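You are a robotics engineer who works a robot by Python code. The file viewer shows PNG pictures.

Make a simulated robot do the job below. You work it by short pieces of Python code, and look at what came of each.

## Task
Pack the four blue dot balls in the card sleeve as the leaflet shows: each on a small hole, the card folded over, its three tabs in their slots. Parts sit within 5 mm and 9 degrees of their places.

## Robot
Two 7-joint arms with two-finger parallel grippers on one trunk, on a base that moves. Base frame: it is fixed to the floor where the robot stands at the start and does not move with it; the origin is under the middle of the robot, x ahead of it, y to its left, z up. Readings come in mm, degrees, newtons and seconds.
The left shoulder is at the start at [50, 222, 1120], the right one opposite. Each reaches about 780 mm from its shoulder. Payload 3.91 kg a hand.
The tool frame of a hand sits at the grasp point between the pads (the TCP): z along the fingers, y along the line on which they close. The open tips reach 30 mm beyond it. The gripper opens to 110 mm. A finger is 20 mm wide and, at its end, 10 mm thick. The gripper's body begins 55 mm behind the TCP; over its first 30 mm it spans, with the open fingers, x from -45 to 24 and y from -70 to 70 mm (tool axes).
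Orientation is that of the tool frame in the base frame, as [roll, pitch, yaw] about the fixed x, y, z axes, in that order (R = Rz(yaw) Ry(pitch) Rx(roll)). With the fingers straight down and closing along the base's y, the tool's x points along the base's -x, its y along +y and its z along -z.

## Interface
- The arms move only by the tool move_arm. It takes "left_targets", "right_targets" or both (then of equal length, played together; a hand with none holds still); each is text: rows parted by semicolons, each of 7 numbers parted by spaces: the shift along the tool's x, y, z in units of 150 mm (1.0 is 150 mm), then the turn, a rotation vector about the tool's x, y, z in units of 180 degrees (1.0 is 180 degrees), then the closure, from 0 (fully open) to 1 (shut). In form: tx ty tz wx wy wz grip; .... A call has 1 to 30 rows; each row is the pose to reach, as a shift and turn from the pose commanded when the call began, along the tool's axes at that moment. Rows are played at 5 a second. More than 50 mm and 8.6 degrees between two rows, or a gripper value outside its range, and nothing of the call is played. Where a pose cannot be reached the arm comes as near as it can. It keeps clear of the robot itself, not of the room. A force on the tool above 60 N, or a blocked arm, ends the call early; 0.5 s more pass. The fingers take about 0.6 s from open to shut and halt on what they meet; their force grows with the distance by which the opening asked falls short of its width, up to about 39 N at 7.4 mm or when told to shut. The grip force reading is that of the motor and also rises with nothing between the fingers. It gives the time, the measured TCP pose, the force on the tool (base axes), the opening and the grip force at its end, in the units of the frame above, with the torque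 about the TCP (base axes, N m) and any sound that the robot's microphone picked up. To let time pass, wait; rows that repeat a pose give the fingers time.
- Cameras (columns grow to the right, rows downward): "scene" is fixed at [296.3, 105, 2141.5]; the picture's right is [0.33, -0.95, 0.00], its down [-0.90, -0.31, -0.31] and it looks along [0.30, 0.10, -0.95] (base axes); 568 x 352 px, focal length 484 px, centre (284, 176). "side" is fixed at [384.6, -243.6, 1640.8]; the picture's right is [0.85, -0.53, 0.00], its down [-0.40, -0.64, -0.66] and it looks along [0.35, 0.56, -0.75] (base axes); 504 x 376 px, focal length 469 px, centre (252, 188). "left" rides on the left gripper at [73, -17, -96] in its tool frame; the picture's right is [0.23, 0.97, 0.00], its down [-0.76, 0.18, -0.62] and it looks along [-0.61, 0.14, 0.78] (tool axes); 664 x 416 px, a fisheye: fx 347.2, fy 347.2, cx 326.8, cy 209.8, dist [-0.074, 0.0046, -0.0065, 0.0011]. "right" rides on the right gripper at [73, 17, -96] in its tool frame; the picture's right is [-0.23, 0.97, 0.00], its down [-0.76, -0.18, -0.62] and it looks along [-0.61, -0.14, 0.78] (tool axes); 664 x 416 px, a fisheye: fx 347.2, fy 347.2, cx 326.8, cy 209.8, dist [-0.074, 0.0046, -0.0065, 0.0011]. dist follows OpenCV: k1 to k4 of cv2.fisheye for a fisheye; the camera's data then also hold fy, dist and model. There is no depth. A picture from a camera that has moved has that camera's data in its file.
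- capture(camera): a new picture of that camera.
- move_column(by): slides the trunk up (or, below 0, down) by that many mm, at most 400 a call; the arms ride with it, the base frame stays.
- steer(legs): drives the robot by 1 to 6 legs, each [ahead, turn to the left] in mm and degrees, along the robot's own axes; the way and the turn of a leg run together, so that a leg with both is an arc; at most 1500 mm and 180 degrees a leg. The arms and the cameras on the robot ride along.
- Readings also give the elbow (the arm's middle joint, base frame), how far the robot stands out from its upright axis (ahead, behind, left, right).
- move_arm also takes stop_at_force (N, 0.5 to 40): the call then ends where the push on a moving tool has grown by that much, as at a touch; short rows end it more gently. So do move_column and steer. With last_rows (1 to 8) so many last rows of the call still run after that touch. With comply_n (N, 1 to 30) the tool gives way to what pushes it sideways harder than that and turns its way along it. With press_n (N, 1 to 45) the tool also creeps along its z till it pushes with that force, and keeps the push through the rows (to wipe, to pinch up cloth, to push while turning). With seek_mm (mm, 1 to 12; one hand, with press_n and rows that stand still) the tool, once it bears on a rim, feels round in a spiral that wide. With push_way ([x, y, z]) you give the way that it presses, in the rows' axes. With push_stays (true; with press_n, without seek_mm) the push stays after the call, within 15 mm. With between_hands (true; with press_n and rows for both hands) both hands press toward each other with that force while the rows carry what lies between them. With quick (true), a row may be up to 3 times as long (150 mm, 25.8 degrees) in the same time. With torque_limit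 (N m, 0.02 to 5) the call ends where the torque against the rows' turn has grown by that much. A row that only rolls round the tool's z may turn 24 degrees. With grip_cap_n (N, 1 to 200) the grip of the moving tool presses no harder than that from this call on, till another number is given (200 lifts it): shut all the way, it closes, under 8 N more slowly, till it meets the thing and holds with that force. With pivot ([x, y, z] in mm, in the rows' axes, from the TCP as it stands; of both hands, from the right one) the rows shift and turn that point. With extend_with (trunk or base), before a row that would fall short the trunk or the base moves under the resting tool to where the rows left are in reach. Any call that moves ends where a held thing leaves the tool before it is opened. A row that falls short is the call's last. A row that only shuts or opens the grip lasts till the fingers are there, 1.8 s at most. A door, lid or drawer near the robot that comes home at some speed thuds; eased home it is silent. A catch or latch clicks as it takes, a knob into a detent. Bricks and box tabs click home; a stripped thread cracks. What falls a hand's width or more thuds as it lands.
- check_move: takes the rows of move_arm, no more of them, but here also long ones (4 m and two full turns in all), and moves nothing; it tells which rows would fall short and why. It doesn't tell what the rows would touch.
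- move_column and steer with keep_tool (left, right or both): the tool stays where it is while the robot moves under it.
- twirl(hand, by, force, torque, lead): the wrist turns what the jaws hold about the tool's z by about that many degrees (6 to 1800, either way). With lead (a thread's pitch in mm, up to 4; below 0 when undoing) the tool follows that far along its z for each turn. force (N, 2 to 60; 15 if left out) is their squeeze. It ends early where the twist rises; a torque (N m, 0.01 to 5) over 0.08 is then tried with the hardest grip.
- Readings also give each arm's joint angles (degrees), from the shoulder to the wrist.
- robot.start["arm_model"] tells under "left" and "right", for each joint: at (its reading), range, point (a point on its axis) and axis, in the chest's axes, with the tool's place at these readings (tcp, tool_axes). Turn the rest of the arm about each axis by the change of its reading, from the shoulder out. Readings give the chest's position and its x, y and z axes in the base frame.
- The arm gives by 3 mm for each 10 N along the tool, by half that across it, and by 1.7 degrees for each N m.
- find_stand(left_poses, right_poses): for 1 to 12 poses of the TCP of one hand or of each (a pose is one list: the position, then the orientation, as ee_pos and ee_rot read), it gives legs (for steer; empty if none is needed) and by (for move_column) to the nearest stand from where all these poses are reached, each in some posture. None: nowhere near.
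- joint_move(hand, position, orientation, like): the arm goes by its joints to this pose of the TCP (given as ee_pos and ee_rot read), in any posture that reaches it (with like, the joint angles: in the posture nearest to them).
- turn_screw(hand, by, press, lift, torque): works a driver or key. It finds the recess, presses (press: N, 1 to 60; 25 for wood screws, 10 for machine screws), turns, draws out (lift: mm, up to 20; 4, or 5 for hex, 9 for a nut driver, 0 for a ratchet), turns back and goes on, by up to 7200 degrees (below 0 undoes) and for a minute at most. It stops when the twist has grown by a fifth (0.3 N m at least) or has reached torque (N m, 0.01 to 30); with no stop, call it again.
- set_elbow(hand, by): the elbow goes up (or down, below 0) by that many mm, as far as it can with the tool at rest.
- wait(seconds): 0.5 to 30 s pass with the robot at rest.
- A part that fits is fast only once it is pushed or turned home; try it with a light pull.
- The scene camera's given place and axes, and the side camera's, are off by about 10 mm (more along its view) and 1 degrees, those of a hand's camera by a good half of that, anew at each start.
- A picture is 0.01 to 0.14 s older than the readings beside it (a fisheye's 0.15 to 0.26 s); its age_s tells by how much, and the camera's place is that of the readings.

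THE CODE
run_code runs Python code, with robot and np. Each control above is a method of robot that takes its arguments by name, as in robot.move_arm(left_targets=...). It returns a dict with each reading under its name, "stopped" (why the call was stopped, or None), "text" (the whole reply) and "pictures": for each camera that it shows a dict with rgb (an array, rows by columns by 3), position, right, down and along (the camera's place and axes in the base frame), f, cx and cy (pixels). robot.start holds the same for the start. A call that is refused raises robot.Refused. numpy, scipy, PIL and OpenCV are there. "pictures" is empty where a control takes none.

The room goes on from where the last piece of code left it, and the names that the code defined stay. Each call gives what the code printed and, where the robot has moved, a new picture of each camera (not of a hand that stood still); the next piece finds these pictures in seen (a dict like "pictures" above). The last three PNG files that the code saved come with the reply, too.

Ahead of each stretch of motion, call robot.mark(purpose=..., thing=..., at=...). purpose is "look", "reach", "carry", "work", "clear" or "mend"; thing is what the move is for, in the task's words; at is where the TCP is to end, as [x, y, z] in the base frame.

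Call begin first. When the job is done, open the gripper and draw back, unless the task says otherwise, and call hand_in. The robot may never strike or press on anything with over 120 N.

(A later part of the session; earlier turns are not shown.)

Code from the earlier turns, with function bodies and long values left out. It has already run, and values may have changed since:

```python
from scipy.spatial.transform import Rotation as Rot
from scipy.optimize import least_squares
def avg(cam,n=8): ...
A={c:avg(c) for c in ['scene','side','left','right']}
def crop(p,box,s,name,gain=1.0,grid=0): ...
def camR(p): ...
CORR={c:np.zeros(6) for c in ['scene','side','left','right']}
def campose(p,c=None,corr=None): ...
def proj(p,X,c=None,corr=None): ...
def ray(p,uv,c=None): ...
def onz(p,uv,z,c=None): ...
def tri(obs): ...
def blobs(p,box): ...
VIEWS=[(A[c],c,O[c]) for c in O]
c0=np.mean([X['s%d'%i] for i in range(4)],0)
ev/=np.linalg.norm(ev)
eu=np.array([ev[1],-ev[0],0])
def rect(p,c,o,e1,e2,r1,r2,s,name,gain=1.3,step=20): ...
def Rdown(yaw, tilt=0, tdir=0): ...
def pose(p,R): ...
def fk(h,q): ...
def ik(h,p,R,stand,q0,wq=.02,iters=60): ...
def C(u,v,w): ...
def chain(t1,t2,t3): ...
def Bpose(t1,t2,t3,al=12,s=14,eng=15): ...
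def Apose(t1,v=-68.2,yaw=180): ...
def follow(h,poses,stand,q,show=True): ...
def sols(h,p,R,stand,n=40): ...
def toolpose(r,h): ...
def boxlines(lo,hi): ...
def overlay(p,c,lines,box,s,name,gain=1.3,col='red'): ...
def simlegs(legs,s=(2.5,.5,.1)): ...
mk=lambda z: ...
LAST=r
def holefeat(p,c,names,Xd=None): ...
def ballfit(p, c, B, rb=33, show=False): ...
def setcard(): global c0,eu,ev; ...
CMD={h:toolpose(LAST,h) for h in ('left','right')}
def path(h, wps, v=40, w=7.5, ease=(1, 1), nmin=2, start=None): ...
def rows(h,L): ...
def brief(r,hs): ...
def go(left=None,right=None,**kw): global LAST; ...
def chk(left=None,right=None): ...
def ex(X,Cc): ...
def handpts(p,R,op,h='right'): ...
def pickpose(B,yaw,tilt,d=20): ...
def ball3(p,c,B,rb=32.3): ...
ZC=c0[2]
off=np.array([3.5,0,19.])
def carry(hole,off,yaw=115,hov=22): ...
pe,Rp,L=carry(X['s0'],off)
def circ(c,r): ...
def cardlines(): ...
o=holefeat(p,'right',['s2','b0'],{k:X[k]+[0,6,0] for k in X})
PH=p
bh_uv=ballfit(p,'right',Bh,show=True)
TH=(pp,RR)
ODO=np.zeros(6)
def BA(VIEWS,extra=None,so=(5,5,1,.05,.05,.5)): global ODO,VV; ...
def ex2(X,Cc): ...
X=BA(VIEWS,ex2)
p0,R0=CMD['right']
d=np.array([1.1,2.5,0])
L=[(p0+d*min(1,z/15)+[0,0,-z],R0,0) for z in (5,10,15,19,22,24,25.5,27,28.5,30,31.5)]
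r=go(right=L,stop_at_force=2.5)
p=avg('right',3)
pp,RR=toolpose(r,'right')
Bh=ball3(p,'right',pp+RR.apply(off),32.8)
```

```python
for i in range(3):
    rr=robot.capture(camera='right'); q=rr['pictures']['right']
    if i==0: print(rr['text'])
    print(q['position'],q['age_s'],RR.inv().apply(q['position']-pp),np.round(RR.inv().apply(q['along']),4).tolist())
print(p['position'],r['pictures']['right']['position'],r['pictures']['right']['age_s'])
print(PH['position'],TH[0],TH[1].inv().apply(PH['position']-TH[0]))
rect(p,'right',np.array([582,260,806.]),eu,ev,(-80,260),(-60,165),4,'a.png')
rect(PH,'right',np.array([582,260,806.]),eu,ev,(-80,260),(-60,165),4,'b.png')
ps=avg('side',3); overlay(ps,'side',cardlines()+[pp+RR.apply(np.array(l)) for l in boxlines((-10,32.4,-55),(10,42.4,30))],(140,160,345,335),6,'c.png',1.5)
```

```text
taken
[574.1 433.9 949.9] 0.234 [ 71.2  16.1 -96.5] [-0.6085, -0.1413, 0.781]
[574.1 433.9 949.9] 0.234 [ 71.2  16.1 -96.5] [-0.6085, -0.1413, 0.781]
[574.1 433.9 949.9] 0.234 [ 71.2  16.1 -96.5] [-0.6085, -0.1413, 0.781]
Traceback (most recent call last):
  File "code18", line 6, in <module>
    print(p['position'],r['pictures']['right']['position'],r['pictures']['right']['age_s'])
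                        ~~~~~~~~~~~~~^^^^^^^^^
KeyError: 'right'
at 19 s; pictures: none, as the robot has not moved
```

```python
print(PH['position'],TH[0],TH[1].inv().apply(PH['position']-TH[0]))
p0_,R0_=toolpose(robot.start,'right'); print(R0_.inv().apply(A['right']['position']-p0_))
rect(p,'right',np.array([582,260,806.]),eu,ev,(-80,260),(-60,165),4,'a.png')
rect(PH,'right',np.array([582,260,806.]),eu,ev,(-80,260),(-60,165),4,'b.png')
ps=avg('side',3); overlay(ps,'side',cardlines()+[pp+RR.apply(np.array(l)) for l in boxlines((-10,-42.4,-55),(10,-32.4,30))],(140,160,345,335),6,'c.png',1.5)
```

```text
[573.5 432.9 971.5] [588.3 359.6 875.7] [ 72.5  17.7 -95.9]
[ 73.   15.9 -95.8]
at 19 s; pictures: a.png, b.png, c.png
```

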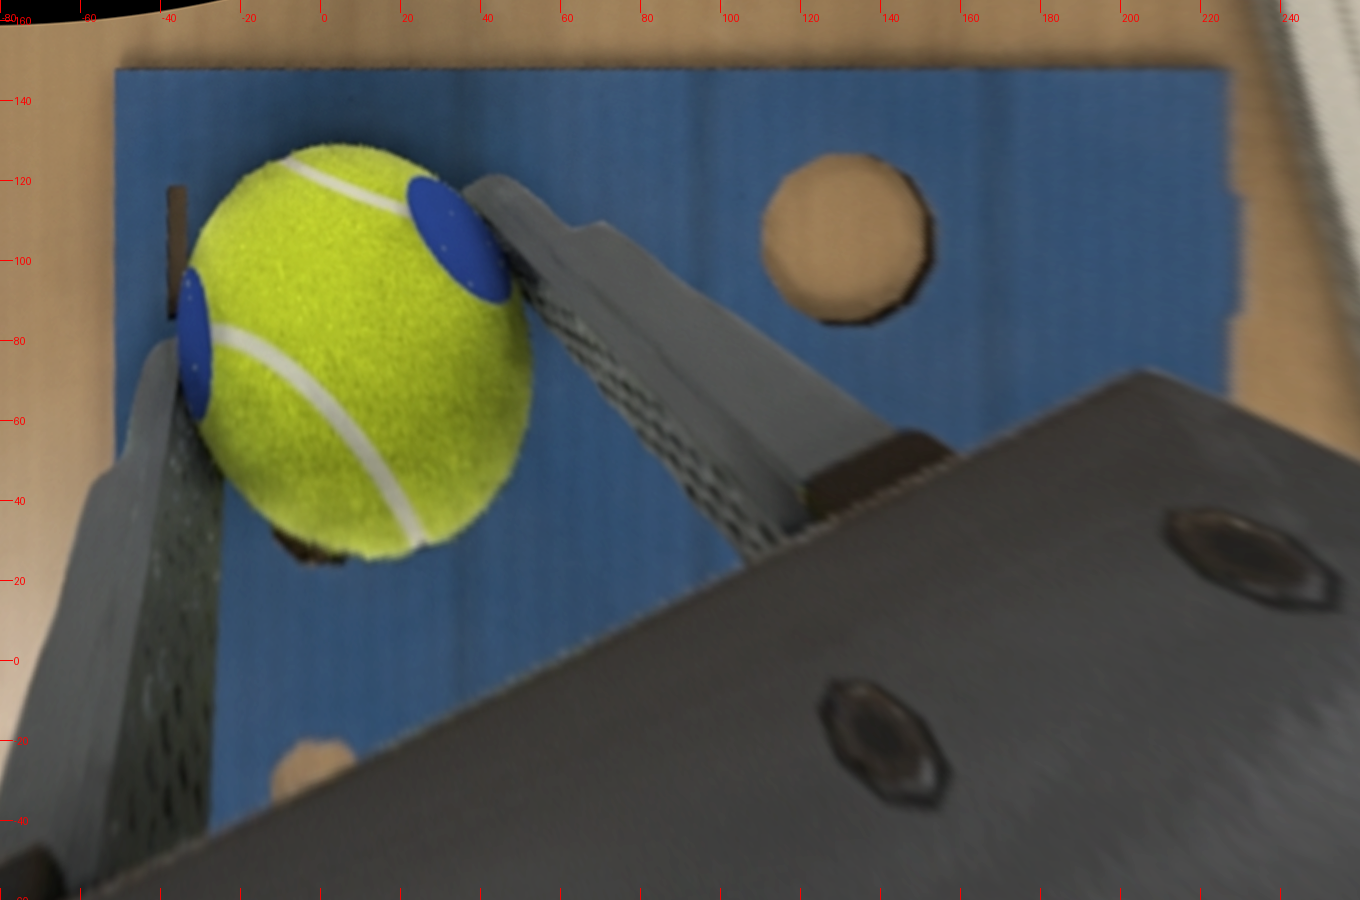

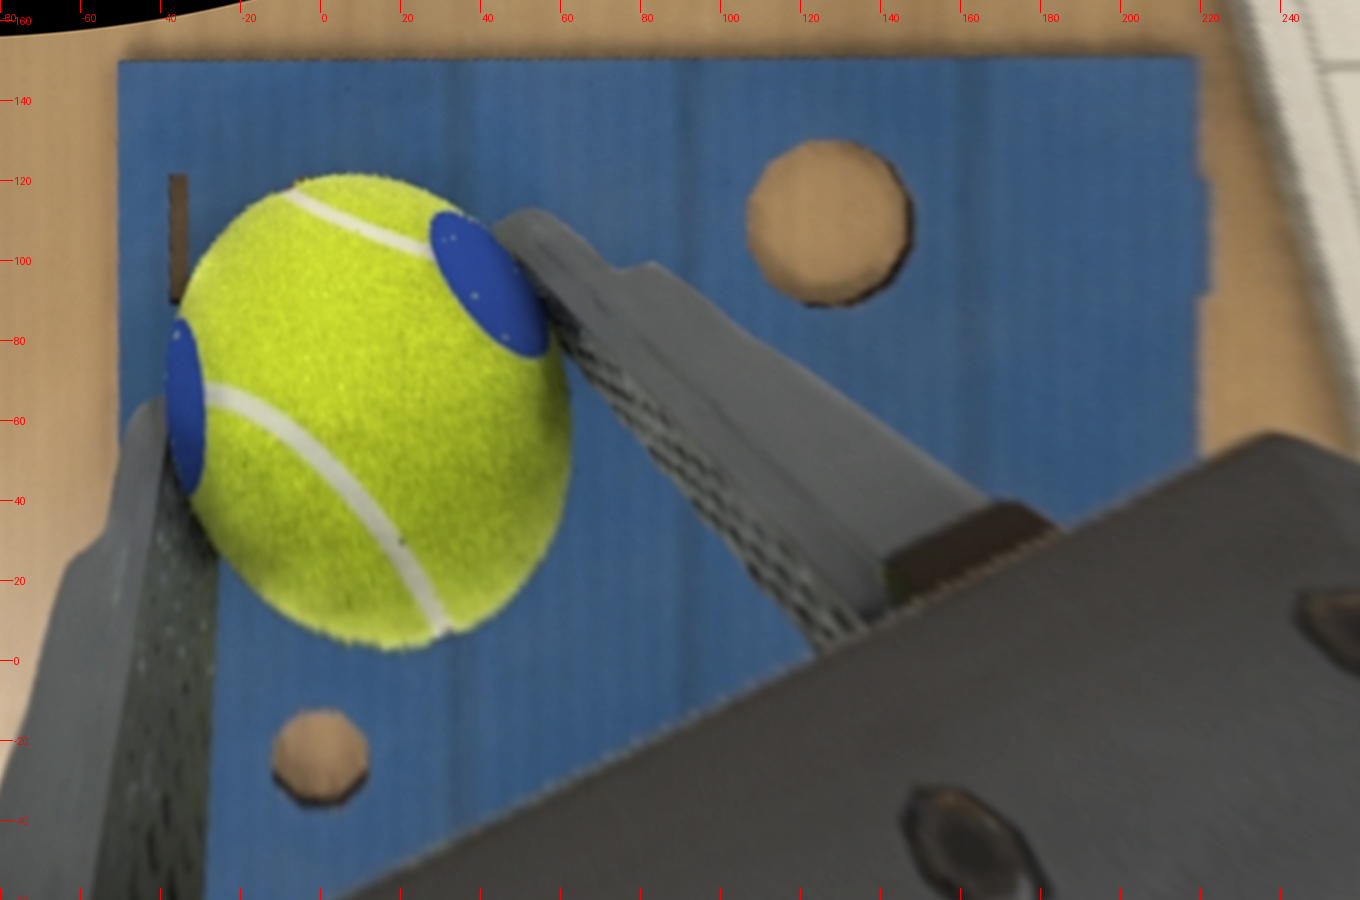

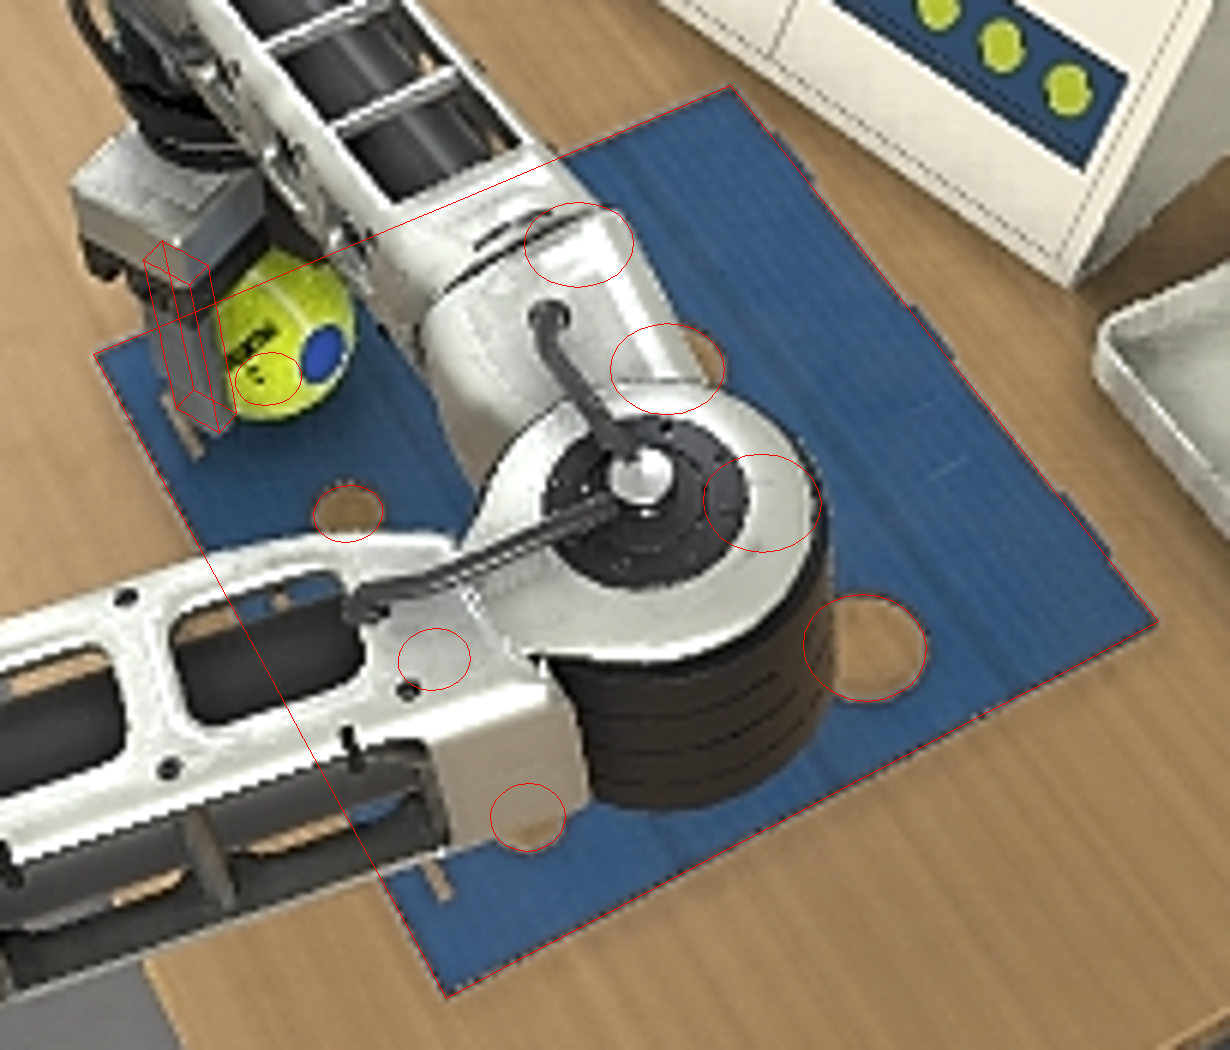

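```python
Wd=lambda u,v:np.array([582,260,806.])+u*eu+v*ev
o={'NL':tuple(proj(p,Wd(-51.2,148.1),'right')[0]),'FL':tuple(proj(p,Wd(227.3,148.3),'right')[0]),'b0':tuple(proj(p,Wd(131.2,105.9),'right')[0]),'t0':tuple(proj(p,Wd(-35.9,102.3),'right')[0])}
VIEWS.append((p,'right',o)); PT=p
STALE={4:np.array([0,0,1.]),5:np.array([-.7,.55,.4]),6:np.array([0,0,1.])}
def BA(VIEWS,extra=None,so=(1,1,.5,.05,.05,.1)):
    names=sorted({n for v in VIEWS for n in v[2] if sum(n in w[2] for w in VIEWS)>1})
    X0=[tri([(p,o[n],c) for p,c,o in VIEWS if n in o])[0] for n in names]
    cams=list(CORR); nv=len(VIEWS); B=np.array([230,368,800.])
    def res(x,show=False):
        Cc={c:x[6*i:6*i+6] for i,c in enumerate(cams)}; od=x[24:30]; V=x[30:30+7*nv].reshape(-1,7); X=dict(zip(names,x[30+7*nv:].reshape(-1,3))); r=list(od/np.array(so))
        for k,(p,c,o) in enumerate(VIEWS):
            ns=[n for n in o if n in X]; Y=np.array([X[n] for n in ns])
            if k in (2,3): Y=B+Rot.from_rotvec(np.radians(od[3:])).apply(Y-B)+od[:3]
            if k in STALE: Y=Y-STALE[k]*V[k,6]
            w=np.array([4 if n[0].islower() else 2 for n in ns])[:,None]*(1 if k<4 else .6)
            e=proj(p,Y,corr=Cc[c]+V[k,:6])-np.array([o[n] for n in ns])
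            if show: print(k,c,np.round(V[k],2).tolist(),'res',abs(e).max().round(2),ns[abs(e).max(1).argmax()])
            r+=list((e*w).ravel())
            r+=list(V[k]/(np.array([.5,.5,.5,.1,.1,.1,6])*(.01 if k<2 else 4 if k==5 else 1)))
        for c in cams:
            s=np.array([6,6,12,.6,.6,.6]) if c in('scene','side') else np.array([3,3,5,.35,.35,.35])
            r+=list(Cc[c]/s)
        if extra: r+=list(extra(X,Cc))
        return np.array(r)
    s=least_squares(res,np.r_[np.concatenate([CORR[c] for c in cams]),np.zeros(7*nv+6),np.ravel(X0)])
    for i,c in enumerate(cams): CORR[c]=s.x[6*i:6*i+6]
    print('cost',s.cost,len(s.fun),'odo',np.round(s.x[24:30],2).tolist()); res(s.x,True)
    return dict(zip(names,s.x[30+7*nv:].reshape(-1,3)))
TH=(PH['position']-TH[1].apply([73,17,-96]),TH[1])
X=BA(VIEWS,ex2); setcard()
Bh=ball3(p,'right',pp+RR.apply(off),32.8); print('ball',Bh,'hole',X['s0'])
for n in ('NL','NR','FL','FR','b0','b3','t0','t2'): print(n,np.array([(X[n]-c0)@eu,(X[n]-c0)@ev,X[n][2]-c0[2]]))
```

```text
cost 16.579297594106205 278 odo [-0.15, -0.69, -0.15, 0.01, 0.0, -0.05]
0 scene [-0.0, 0.0, -0.0, 0.0, -0.0, -0.0, -0.0] res 0.42 B3
1 side [-0.0, 0.0, -0.0, -0.0, -0.0, -0.0, 0.0] res 0.45 NR
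2 left [0.02, 0.05, 0.0, -0.02, 0.02, -0.01, 0.0] res 0.49 NL
3 right [0.14, 0.05, -0.11, 0.01, 0.03, 0.01, 0.0] res 0.37 FL
4 right [-0.13, -0.04, -0.03, 0.0, -0.02, -0.01, -0.36] res 0.42 t2
5 right [-0.37, -0.42, 0.06, 0.17, 0.01, -0.17, 6.31] res 0.35 B3
6 right [-0.17, 0.33, 0.22, -0.05, -0.04, 0.06, 4.71] res 0.98 FL
7 right [0.24, -0.37, -0.09, 0.04, 0.02, -0.04, -0.0] res 0.66 FL
card [584.1 261.7 803.2] -2.1890894340103246 68.82749079744
B0 [983.3 154.8 838.8]
B1 [979.1  68.6 838.7]
B2 [897.5 158.3 838.7]
B3 [893.3  72.4 838.7]
scene [-0.35, 0.39, -11.79, 0.14, -0.07, -0.57]
side [-0.28, 3.31, -3.73, -0.3, -0.03, -0.24]
left [0.9, 1.77, 0.21, -0.29, 0.24, -0.13]
right [-2.93, -1.06, 1.01, 0.2, -0.18, 0.06]
ball [588.8 362.8 834.3] hole [588.  364.9 803.2]
NL [-51.9 145.8  -0.5]
NR [ -51.5 -146.5   -0.3]
FL [224.1 146.4   1. ]
FR [ 225.1 -144.8   -0.3]
b0 [131.1 103.6   0. ]
b3 [ 131.  -103.2    0. ]
t0 [-36.1  99.8   0. ]
t2 [ -35.8 -100.6    0. ]
at 19 s; pictures: none, as the robot has not moved
```

```python
def release(op=80):
    p0,R0=CMD['right']; return [(p0,R0,70),(p0,R0,op)]
def fetch(B,yaw,tilt,op=80):
    p0,R0=CMD['right']; pg,Rg=pickpose(B,yaw,tilt); d=pg-p0; d[2]=0; d/=np.linalg.norm(d)
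    Rm=lambda f:Rot.from_rotvec((Rg*R0.inv()).as_rotvec()*f)*R0; zt=Rg.apply([0,0,1])
    L=path('right',[(p0+[0,0,45],R0,op),(p0+d*55+[0,0,85],Rm(.15),op),(pg-zt*85-d*25,Rm(.9),op),(pg-zt*48,Rg,op)],v=40,ease=(1,0),start=(p0,R0,op))
    return pg,L+[(pg-zt*s,Rg,op) for s in (26,11,3,0)]+[(pg,Rg,0)]
robot.mark(purpose='clear',thing='first blue dot ball',at=CMD['right'][0].tolist())
r=go(right=release())
pg,L=fetch(X['B3'],135,20)
robot.mark(purpose='reach',thing='second blue dot ball',at=pg.tolist())
r=go(right=L)
def inhand():
    p=avg('right',2); RR=toolpose(LAST,'right')[1]; pp=p['position']-RR.apply([73,17,-96])
    return RR.inv().apply(ball3(p,'right',pp+RR.apply([0,0,19]),32.8)-pp)
off=inhand(); print(off)
```

```text
right t 20.5 pos [590.2 362.5 853.5] err [0.1 0.  0. ] [0. 0. 0.] F [-0.3, 0.6, -0.1] T [0.03, 0.01, -0.03] open 79.3 0.1 q [ 95.  21. -92. 110. -86.  88. -23.] el [ 578.   75. 1053.]
   >> left_mean force: [0.22, -0.01, 0.08]
   >> right_mean force: [0.06, 0.18, -0.08]
   >> right joints allow a turn about the tool's z of: [230.0, -140.0]
right t 25.3 pos [886.3  70.6 858.8] err [-0.2 -1.8  1.3] [-0.   0.  -0.1] F [0.7, 0.9, -0.7] T [-0.02, 0.0, -0.01] open 64.3 13.8 q [  90.   38.  -88.   56.  -98.   73. -114.] el [ 545.  -11. 1030.]
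   >> right joints allow a turn about the tool's z of: [290.0, -50.0]
[-0.2 -0.3 22.3]
at 25 s; pictures: scene, right, side
```

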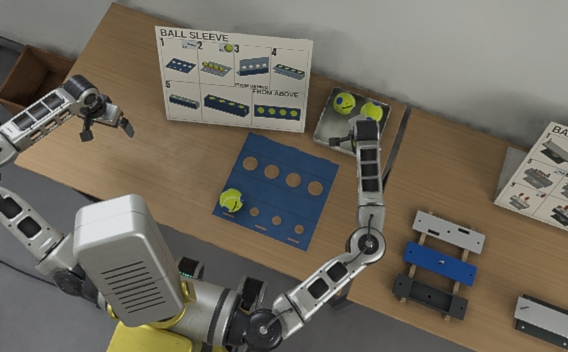

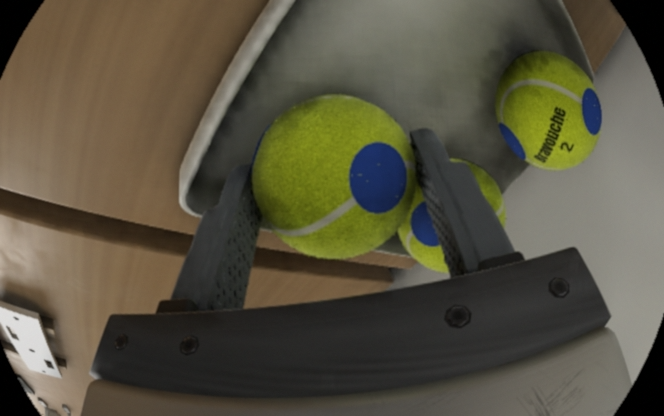

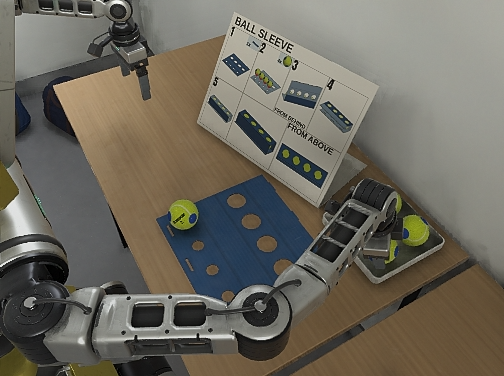

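```python
def balls(preds,cams=('scene','side')):
    Pc={c:avg(c,3) for c in cams}
    for n,B in preds.items():
        s=n
        for c in cams:
            try: s+='  %s %s'%(c,onz(Pc[c],ballfit(Pc[c],c,B),B[2],c)[:2]-B[:2])
            except Exception as e: s+='  %s -'%c
        print(s)
ZC=803.3
seat=lambda i:np.r_[X['s%d'%i][:2],ZC+31]
balls({'s0':seat(0),'B0':X['B0'],'B1':X['B1']})
def place(i,off,what,yaw=112):
    pe,Rp,L=carry(X['s%d'%i]-ev*2,off,yaw,hov=7); pe=pe+ev*1.5
    robot.mark(purpose='carry',thing=what+' blue dot ball to its small hole',at=pe.tolist())
    r=go(right=L)
    if r['stopped']: return r
    r=go(right=[(pe+[0,0,z],Rp,0) for z in (4,2,.5,-1,-2.5)],stop_at_force=2.5)
    p=avg('right',2); pp,RR=toolpose(r,'right'); print('ball-seat',ball3(p,'right',pp+RR.apply(off),32.8)-seat(i))
    return r
r=place(1,off,'second')
```

```text
s0  scene [-0.3 -0.9]  side [0.3 1. ]
B0  scene [0.7 0.7]  side [-13.4  10.1]
B1  scene [-1.2  0.6]  side [ 0.6 -0.1]
right t 28.8 pos [584.2 294.8 862.2] err [-1.4  0.4 -1.4] [-0.1 -0.  -0.4] F [0.4, -1.0, -0.2] T [-0.01, 0.0, -0.03] open 64.3 13.6 q [ 95.  35. -90. 120. -85.  90. -24.] el [ 553.    7. 1050.]
   >> right joints allow a turn about the tool's z of: [200.0, -140.0]
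right t 30.0 pos [584.5 295.  856.2] err [-1.1 -0.9  2.1] [-0.1 -0.1 -0.5] F [-0.6, 1.1, 0.7] T [-0.03, 0.0, 0.03] open 64.3 13.8 q [ 94.  34. -91. 120. -86.  90. -24.] el [ 554.   11. 1048.]
   >> right joints allow a turn about the tool's z of: [200.0, -140.0]
ball-seat [-0.5 -1.9 -2.2]
at 30 s; pictures: scene, right, side
```

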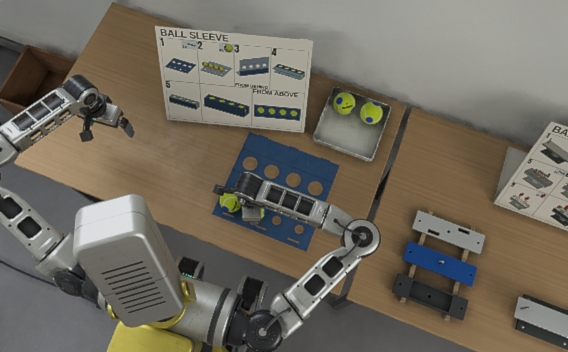

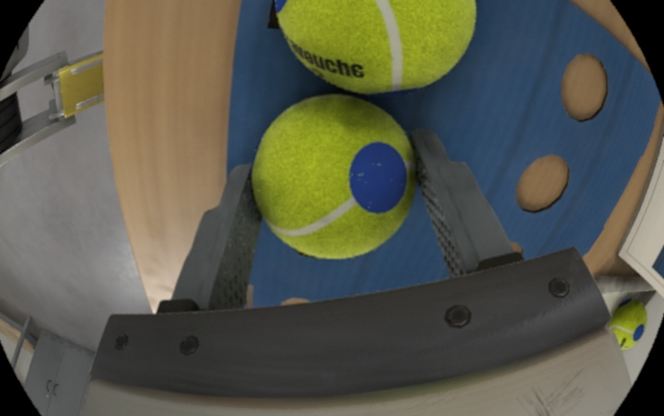

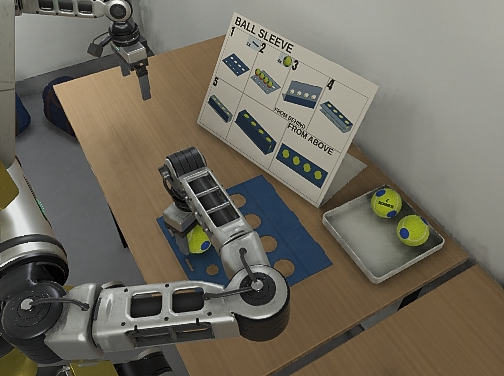

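```python
balls({'B0':X['B0'],'B1':X['B1']})
pg,L=fetch(X['B0']+[0,0,1],148,35,78)
t=robot.check_move(right_targets=rows('right',L))['text']; print(t)
if t.startswith('every'):
    robot.mark(purpose='clear',thing='second blue dot ball',at=CMD['right'][0].tolist())
    r=go(right=release(78))
    robot.mark(purpose='reach',thing='third blue dot ball',at=pg.tolist())
    r=go(right=L); off=inhand(); print(off)
    balls({'s0':seat(0),'s1':seat(1)})
```

```text
B0  scene [1.1 0.5]  side [-0.5 -0.3]
B1  scene [ 0.1 -0.4]  side [0.3 0.2]
every row is in reach
right t 31.0 pos [585.1 295.6 854.7] err [-0.5 -0.3  0.6] [-0.1 -0.1 -0.5] F [-1.2, -0.6, -1.1] T [0.0, -0.02, 0.0] open 77.7 0.1 q [ 94.  34. -91. 120. -87.  90. -24.] el [ 550.    9. 1048.]
   >> left_mean force: [0.16, -0.18, 0.16]
   >> right_mean force: [0.11, 0.36, 0.36]
   >> right joints allow a turn about the tool's z of: [200.0, -140.0]
right t 35.8 pos [970.5 152.8 854.5] err [-1.3 -2.  -1.6] [ 0.2  0.1 -0.3] F [0.0, -0.6, 0.0] T [0.0, 0.02, 0.0] open 64.5 15.0 q [  88.   19.  -89.   35. -104.   56. -125.] el [ 583.   82. 1017.]
   >> right joints allow a turn about the tool's z of: [300.0, -40.0]
[-0.4 -0.3 23. ]
s0  scene [-0.4 -1. ]  side [0.2 1.1]
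s1  scene [-0.4  0.3]  side [-0.1 -0.5]
at 36 s; pictures: scene, right, side
```

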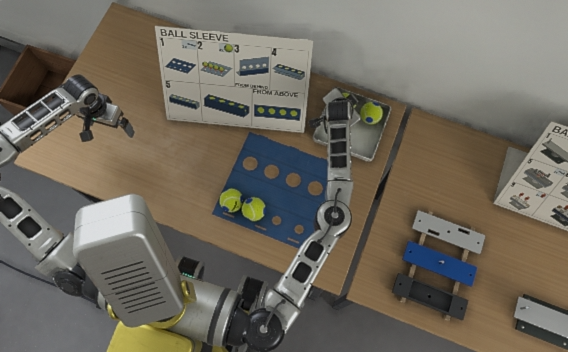

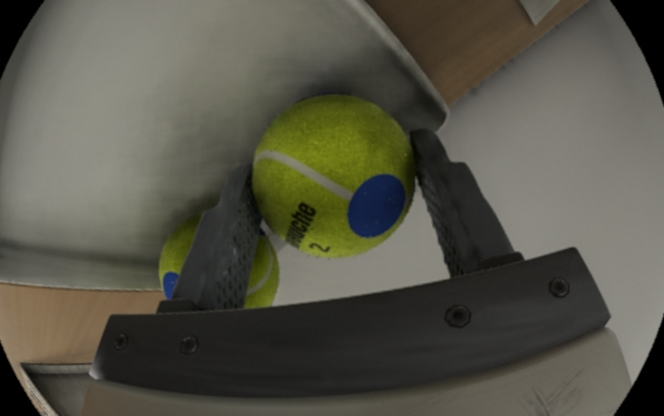

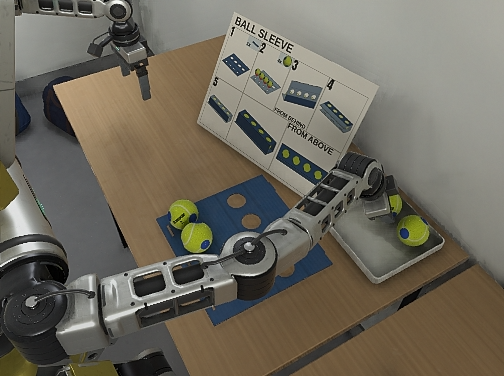

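```python
off=off+[.6,.3,-.8]
r=place(2,off,'third')
balls({'B1':X['B1']})
pp,RR=toolpose(r,'right'); e=pp+RR.apply(off)-seat(2); print(e)
pg,L=fetch(X['B1']+[0,0,1],143,35,78)
t=robot.check_move(right_targets=rows('right',L))['text']; print(t)
if t.startswith('every') and abs(e).max()<3.5:
    robot.mark(purpose='clear',thing='third blue dot ball',at=CMD['right'][0].tolist())
    r=go(right=release(78))
    robot.mark(purpose='reach',thing='fourth blue dot ball',at=pg.tolist())
    r=go(right=L); off=inhand(); print(off)
    balls({'s0':seat(0),'s1':seat(1),'s2':seat(2)})
```

```text
right t 39.3 pos [582.1 222.8 864.1] err [-0.7 -2.4  0.6] [ 0.1  0.1 -0.2] F [0.0, -0.4, -0.7] T [-0.02, 0.0, -0.03] open 64.5 15.1 q [ 95.  50. -90. 126. -85.  91. -33.] el [ 507.  -58. 1046.]
   >> right joints allow a turn about the tool's z of: [200.0, -140.0]
right t 40.4 pos [583.7 226.2 856.3] err [ 0.9 -0.5  2.3] [-0.   0.1 -0.2] F [0.9, 0.0, 1.1] T [0.01, -0.05, 0.04] open 64.5 14.1 q [ 94.  49. -91. 126. -87.  90. -32.] el [ 511.  -54. 1044.]
   >> right joints allow a turn about the tool's z of: [200.0, -140.0]
ball-seat [ 0.9 -2.2 -0.7]
B1  scene [-0.6 -0.6]  side [ 0. -0.]
[ 0.8 -1.  -0.2]
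every row is in reach
right t 41.2 pos [583.9 226.7 855.7] err [ 1.1 -0.   1.7] [-0.   0.1 -0.2] F [-0.7, 0.8, -0.7] T [-0.01, 0.03, -0.03] open 77.5 0.0 q [ 94.  49. -91. 126. -87.  90. -32.] el [ 511.  -54. 1044.]
   >> left_mean force: [-0.24, -0.09, 0.12]
   >> right_mean force: [0.05, 0.0, 0.06]
   >> right joints allow a turn about the tool's z of: [200.0, -140.0]
right t 45.8 pos [966.7  67.1 857. ] err [-1.  -1.5  0.9] [-0.1  0.1 -0.1] F [1.3, 0.3, 0.4] T [0.01, 0.01, 0.02] open 64.6 10.7 q [  87.   27.  -85.   34. -100.   55. -132.] el [ 572.   39. 1019.]
   >> right joints allow a turn about the tool's z of: [300.0, -40.0]
[-0.1 -0.2 25.8]
s0  scene [-0.3 -1.1]  side [0.2 1.1]
s1  scene [-0.2  0.4]  side [-0.1 -0.2]
s2  scene [0.5 0.6]  side [0.2 0.3]
at 46 s; pictures: scene, right, side
```

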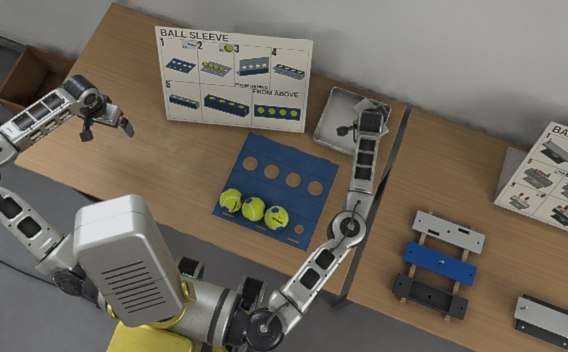

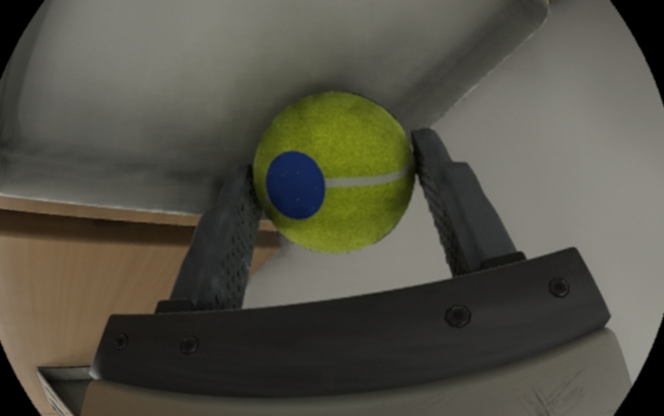

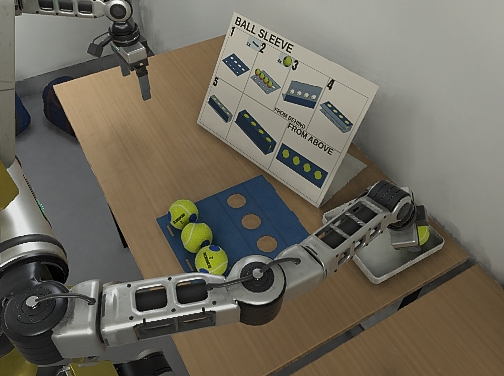

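```python
off=inhand(); print(off); off=off+[.6,.3,-.8]
t=robot.check_move(right_targets=rows('right',carry(X['s3'],off,112,0)[2]))['text']; print(t)
if t.startswith('every'): r=place(3,off,'fourth')
```

```text
[-0.1 -0.2 25.8]
every row is in reach
right t 49.3 pos [579.3 154.5 866.7] err [-1.  -1.6  0.4] [-0.   0.1  0.1] F [-0.1, -0.3, -0.6] T [0.01, -0.01, -0.01] open 64.4 14.9 q [ 95.  64. -90. 129. -85.  92. -44.] el [ 451. -102. 1040.]
   >> right joints allow a turn about the tool's z of: [210.0, -120.0]
right t 51.0 pos [580.3 157.2 859. ] err [-0.  -0.4  2.2] [-0.1  0.1  0.1] F [0.7, -0.3, 0.3] T [-0.02, -0.03, -0.03] open 64.4 14.7 q [ 94.  63. -90. 129. -86.  92. -44.] el [ 454. -103. 1042.]
   >> right joints allow a turn about the tool's z of: [210.0, -120.0]
   >> stopped in row 5 (right hand): the force on the tool changed by as much as was asked; the commanded pose now lies on the row's line, as far along as the tool got
   resync right stopped in row 5 (right hand): the force on the tool changed by as much as was asked; the commanded pose now lies on the row's line, as far along as the tool got
ball-seat [-0.9 -2.8 -1.3]
at 51 s; pictures: scene, right, side
```

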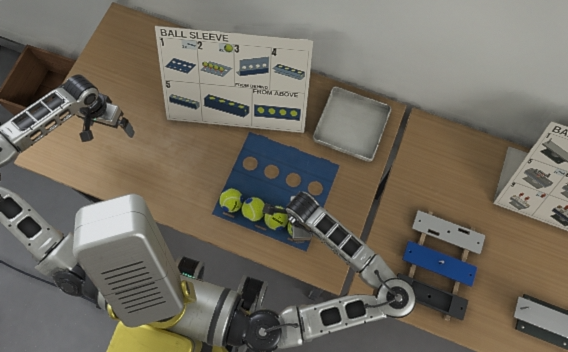

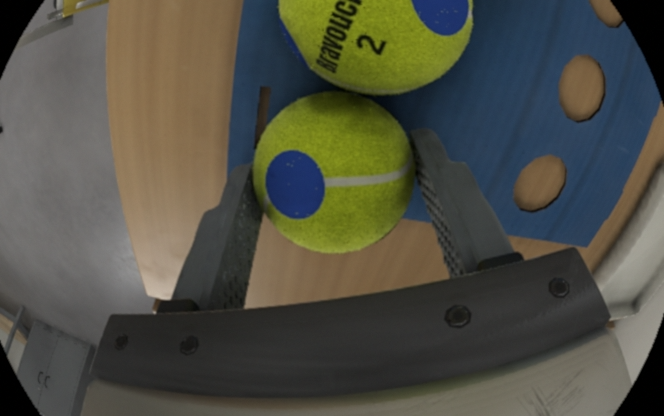

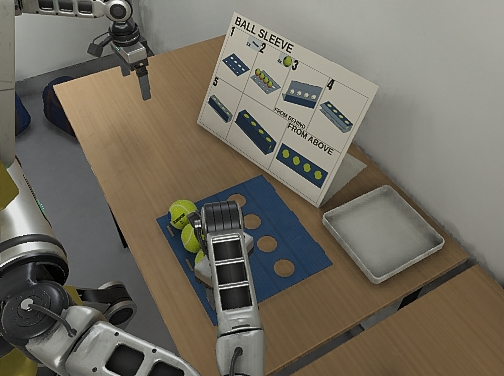

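```python
ZT=802.0; TH_=2.4; U1,L1,L2,L3,HW=35.9,59.0,71.9,57.5,146.0
def chain(t1,t2,t3):
    d=lambda a:np.array([np.cos(np.radians(a)),np.sin(np.radians(a))])
    h1=np.array([U1,TH_/2]); h2=h1+L1*d(t1); h3=h2+L2*d(t1+t2); return h1,h2,h3,d(t1+t2+t3)
RA=Rdown(180+np.degrees(np.arctan2(eu[1],eu[0]))); pA=C(131,0,30)
robot.mark(purpose='clear',thing='fourth blue dot ball',at=CMD['right'][0].tolist())
r=go(right=release(78))
p0,R0=CMD['right']; Rm=lambda f:Rot.from_rotvec((RA*R0.inv()).as_rotvec()*f)*R0
L=path('right',[(p0+[0,0,40],R0,78),(p0+[25,10,68],Rm(.2),75),(pA+[-15,-15,70],Rm(.85),55),(pA+[0,0,35],RA,50),(pA+[0,0,8],RA,50)],v=30)
robot.mark(purpose='reach',thing='card, the web between the middle big holes',at=pA.tolist())
r=go(right=L)
r=go(right=[(pA+[0,0,z],RA,50) for z in (5,3,1.5,0,-1.5,-3,-4.5)],stop_at_force=3)
balls({'s%d'%i:seat(i) for i in range(4)})
p=avg('right',3); overlay(p,'right',cardlines(),(200,70,470,260),5,'a.png',1.7)
```

```text
right t 52.0 pos [580.3 157.2 859. ] err [0. 0. 0.] [0.1 0.  0. ] F [-0.7, 0.4, 0.1] T [0.02, -0.02, -0.01] open 78.3 0.0 q [ 94.  63. -90. 129. -86.  92. -44.] el [ 454. -103. 1042.]
   >> left_mean force: [0.01, -0.1, -0.1]
   >> right_mean force: [-0.07, -0.06, 0.32]
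   >> right joints allow a turn about the tool's z of: [210.0, -120.0]
right t 55.1 pos [714.7 255.2 840.1] err [-0.3 -1.5  0.1] [ 0.   0.1 -0.5] F [-0.6, -0.4, 0.3] T [0.02, 0.01, 0.01] open 49.8 0.1 q [  89.   33.  -89.   91.  -90.   91. -117.] el [ 557.   14. 1027.]
   >> right joints allow a turn about the tool's z of: [290.0, -50.0]
right t 57.2 pos [715.6 256.6 829.7] err [ 0.6 -0.1  2.2] [ 0.   0.  -0.5] F [0.0, 0.1, 0.1] T [-0.01, 0.02, -0.01] open 49.8 0.0 q [  88.   33.  -89.   91.  -91.   90. -116.] el [ 557.   11. 1021.]
   >> right joints allow a turn about the tool's z of: [290.0, -50.0]
   >> stopped in row 7 (right hand): the force on the tool changed by as much as was asked; the commanded pose now lies on the row's line, as far along as the tool got
   resync right stopped in row 7 (right hand): the force on the tool changed by as much as was asked; the commanded pose now lies on the row's line, as far along as the tool got
s0  scene [-0.4 -1.1]  side [0.2 1.1]
s1  scene [-0.4  0.2]  side [-0.  -0.1]
s2  scene [0.6 1. ]  side [0.2 0.1]
s3  scene [-0.5 -0.1]  side [-10.8  -9.7]
at 57 s; pictures: scene, right, side, a.png
```

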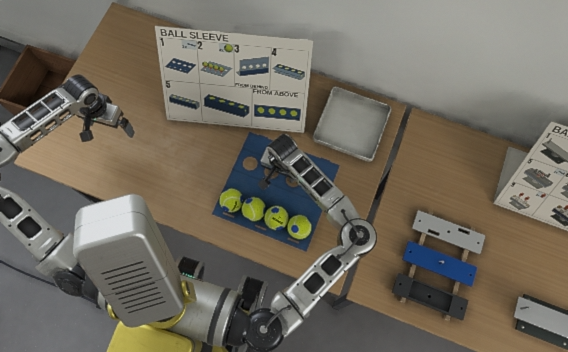

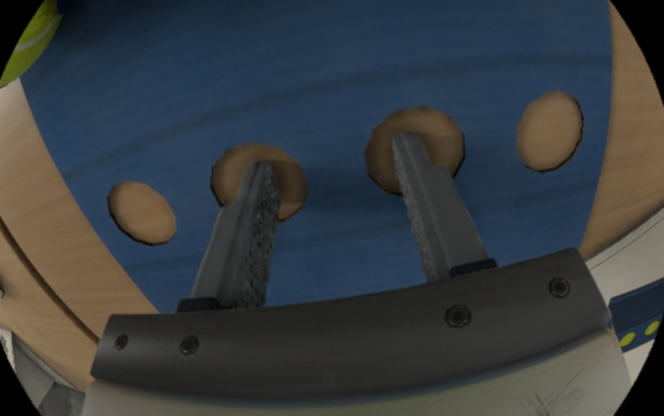

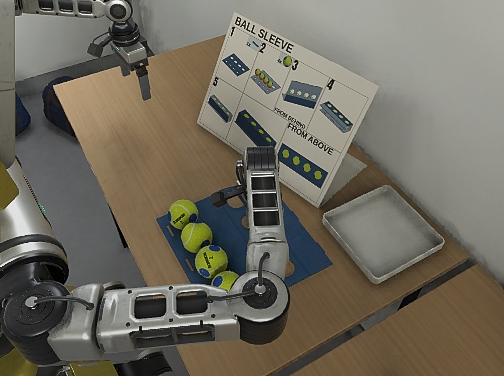

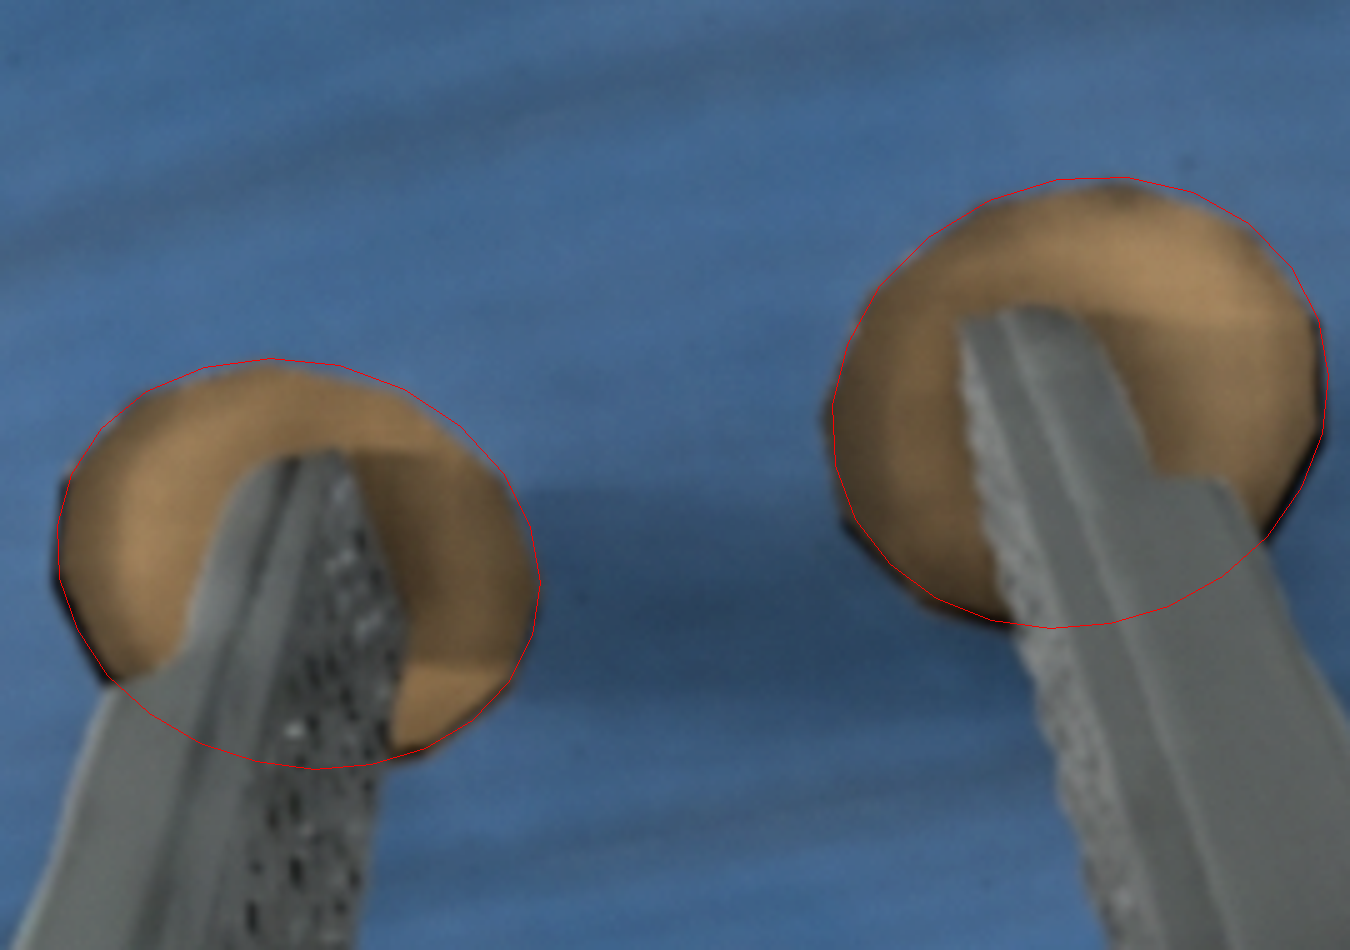

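```python
rect(p,'right',np.r_[c0[:2],800.],eu,ev,(80,180),(-70,70),9,'a.png',1.8,step=10)
rect(p,'right',np.r_[c0[:2],803.],eu,ev,(20,240),(-160,160),4,'b.png',1.8,step=10)
RR=toolpose(LAST,'right')[1]; pp=p['position']-RR.apply([73,17,-96]); print(pp,(pp-c0)@eu,(pp-c0)@ev)
```

```text
[715.2 256.  830.6] 131.2407603809512 -0.7518574001042588
at 57 s; pictures: a.png, b.png
```

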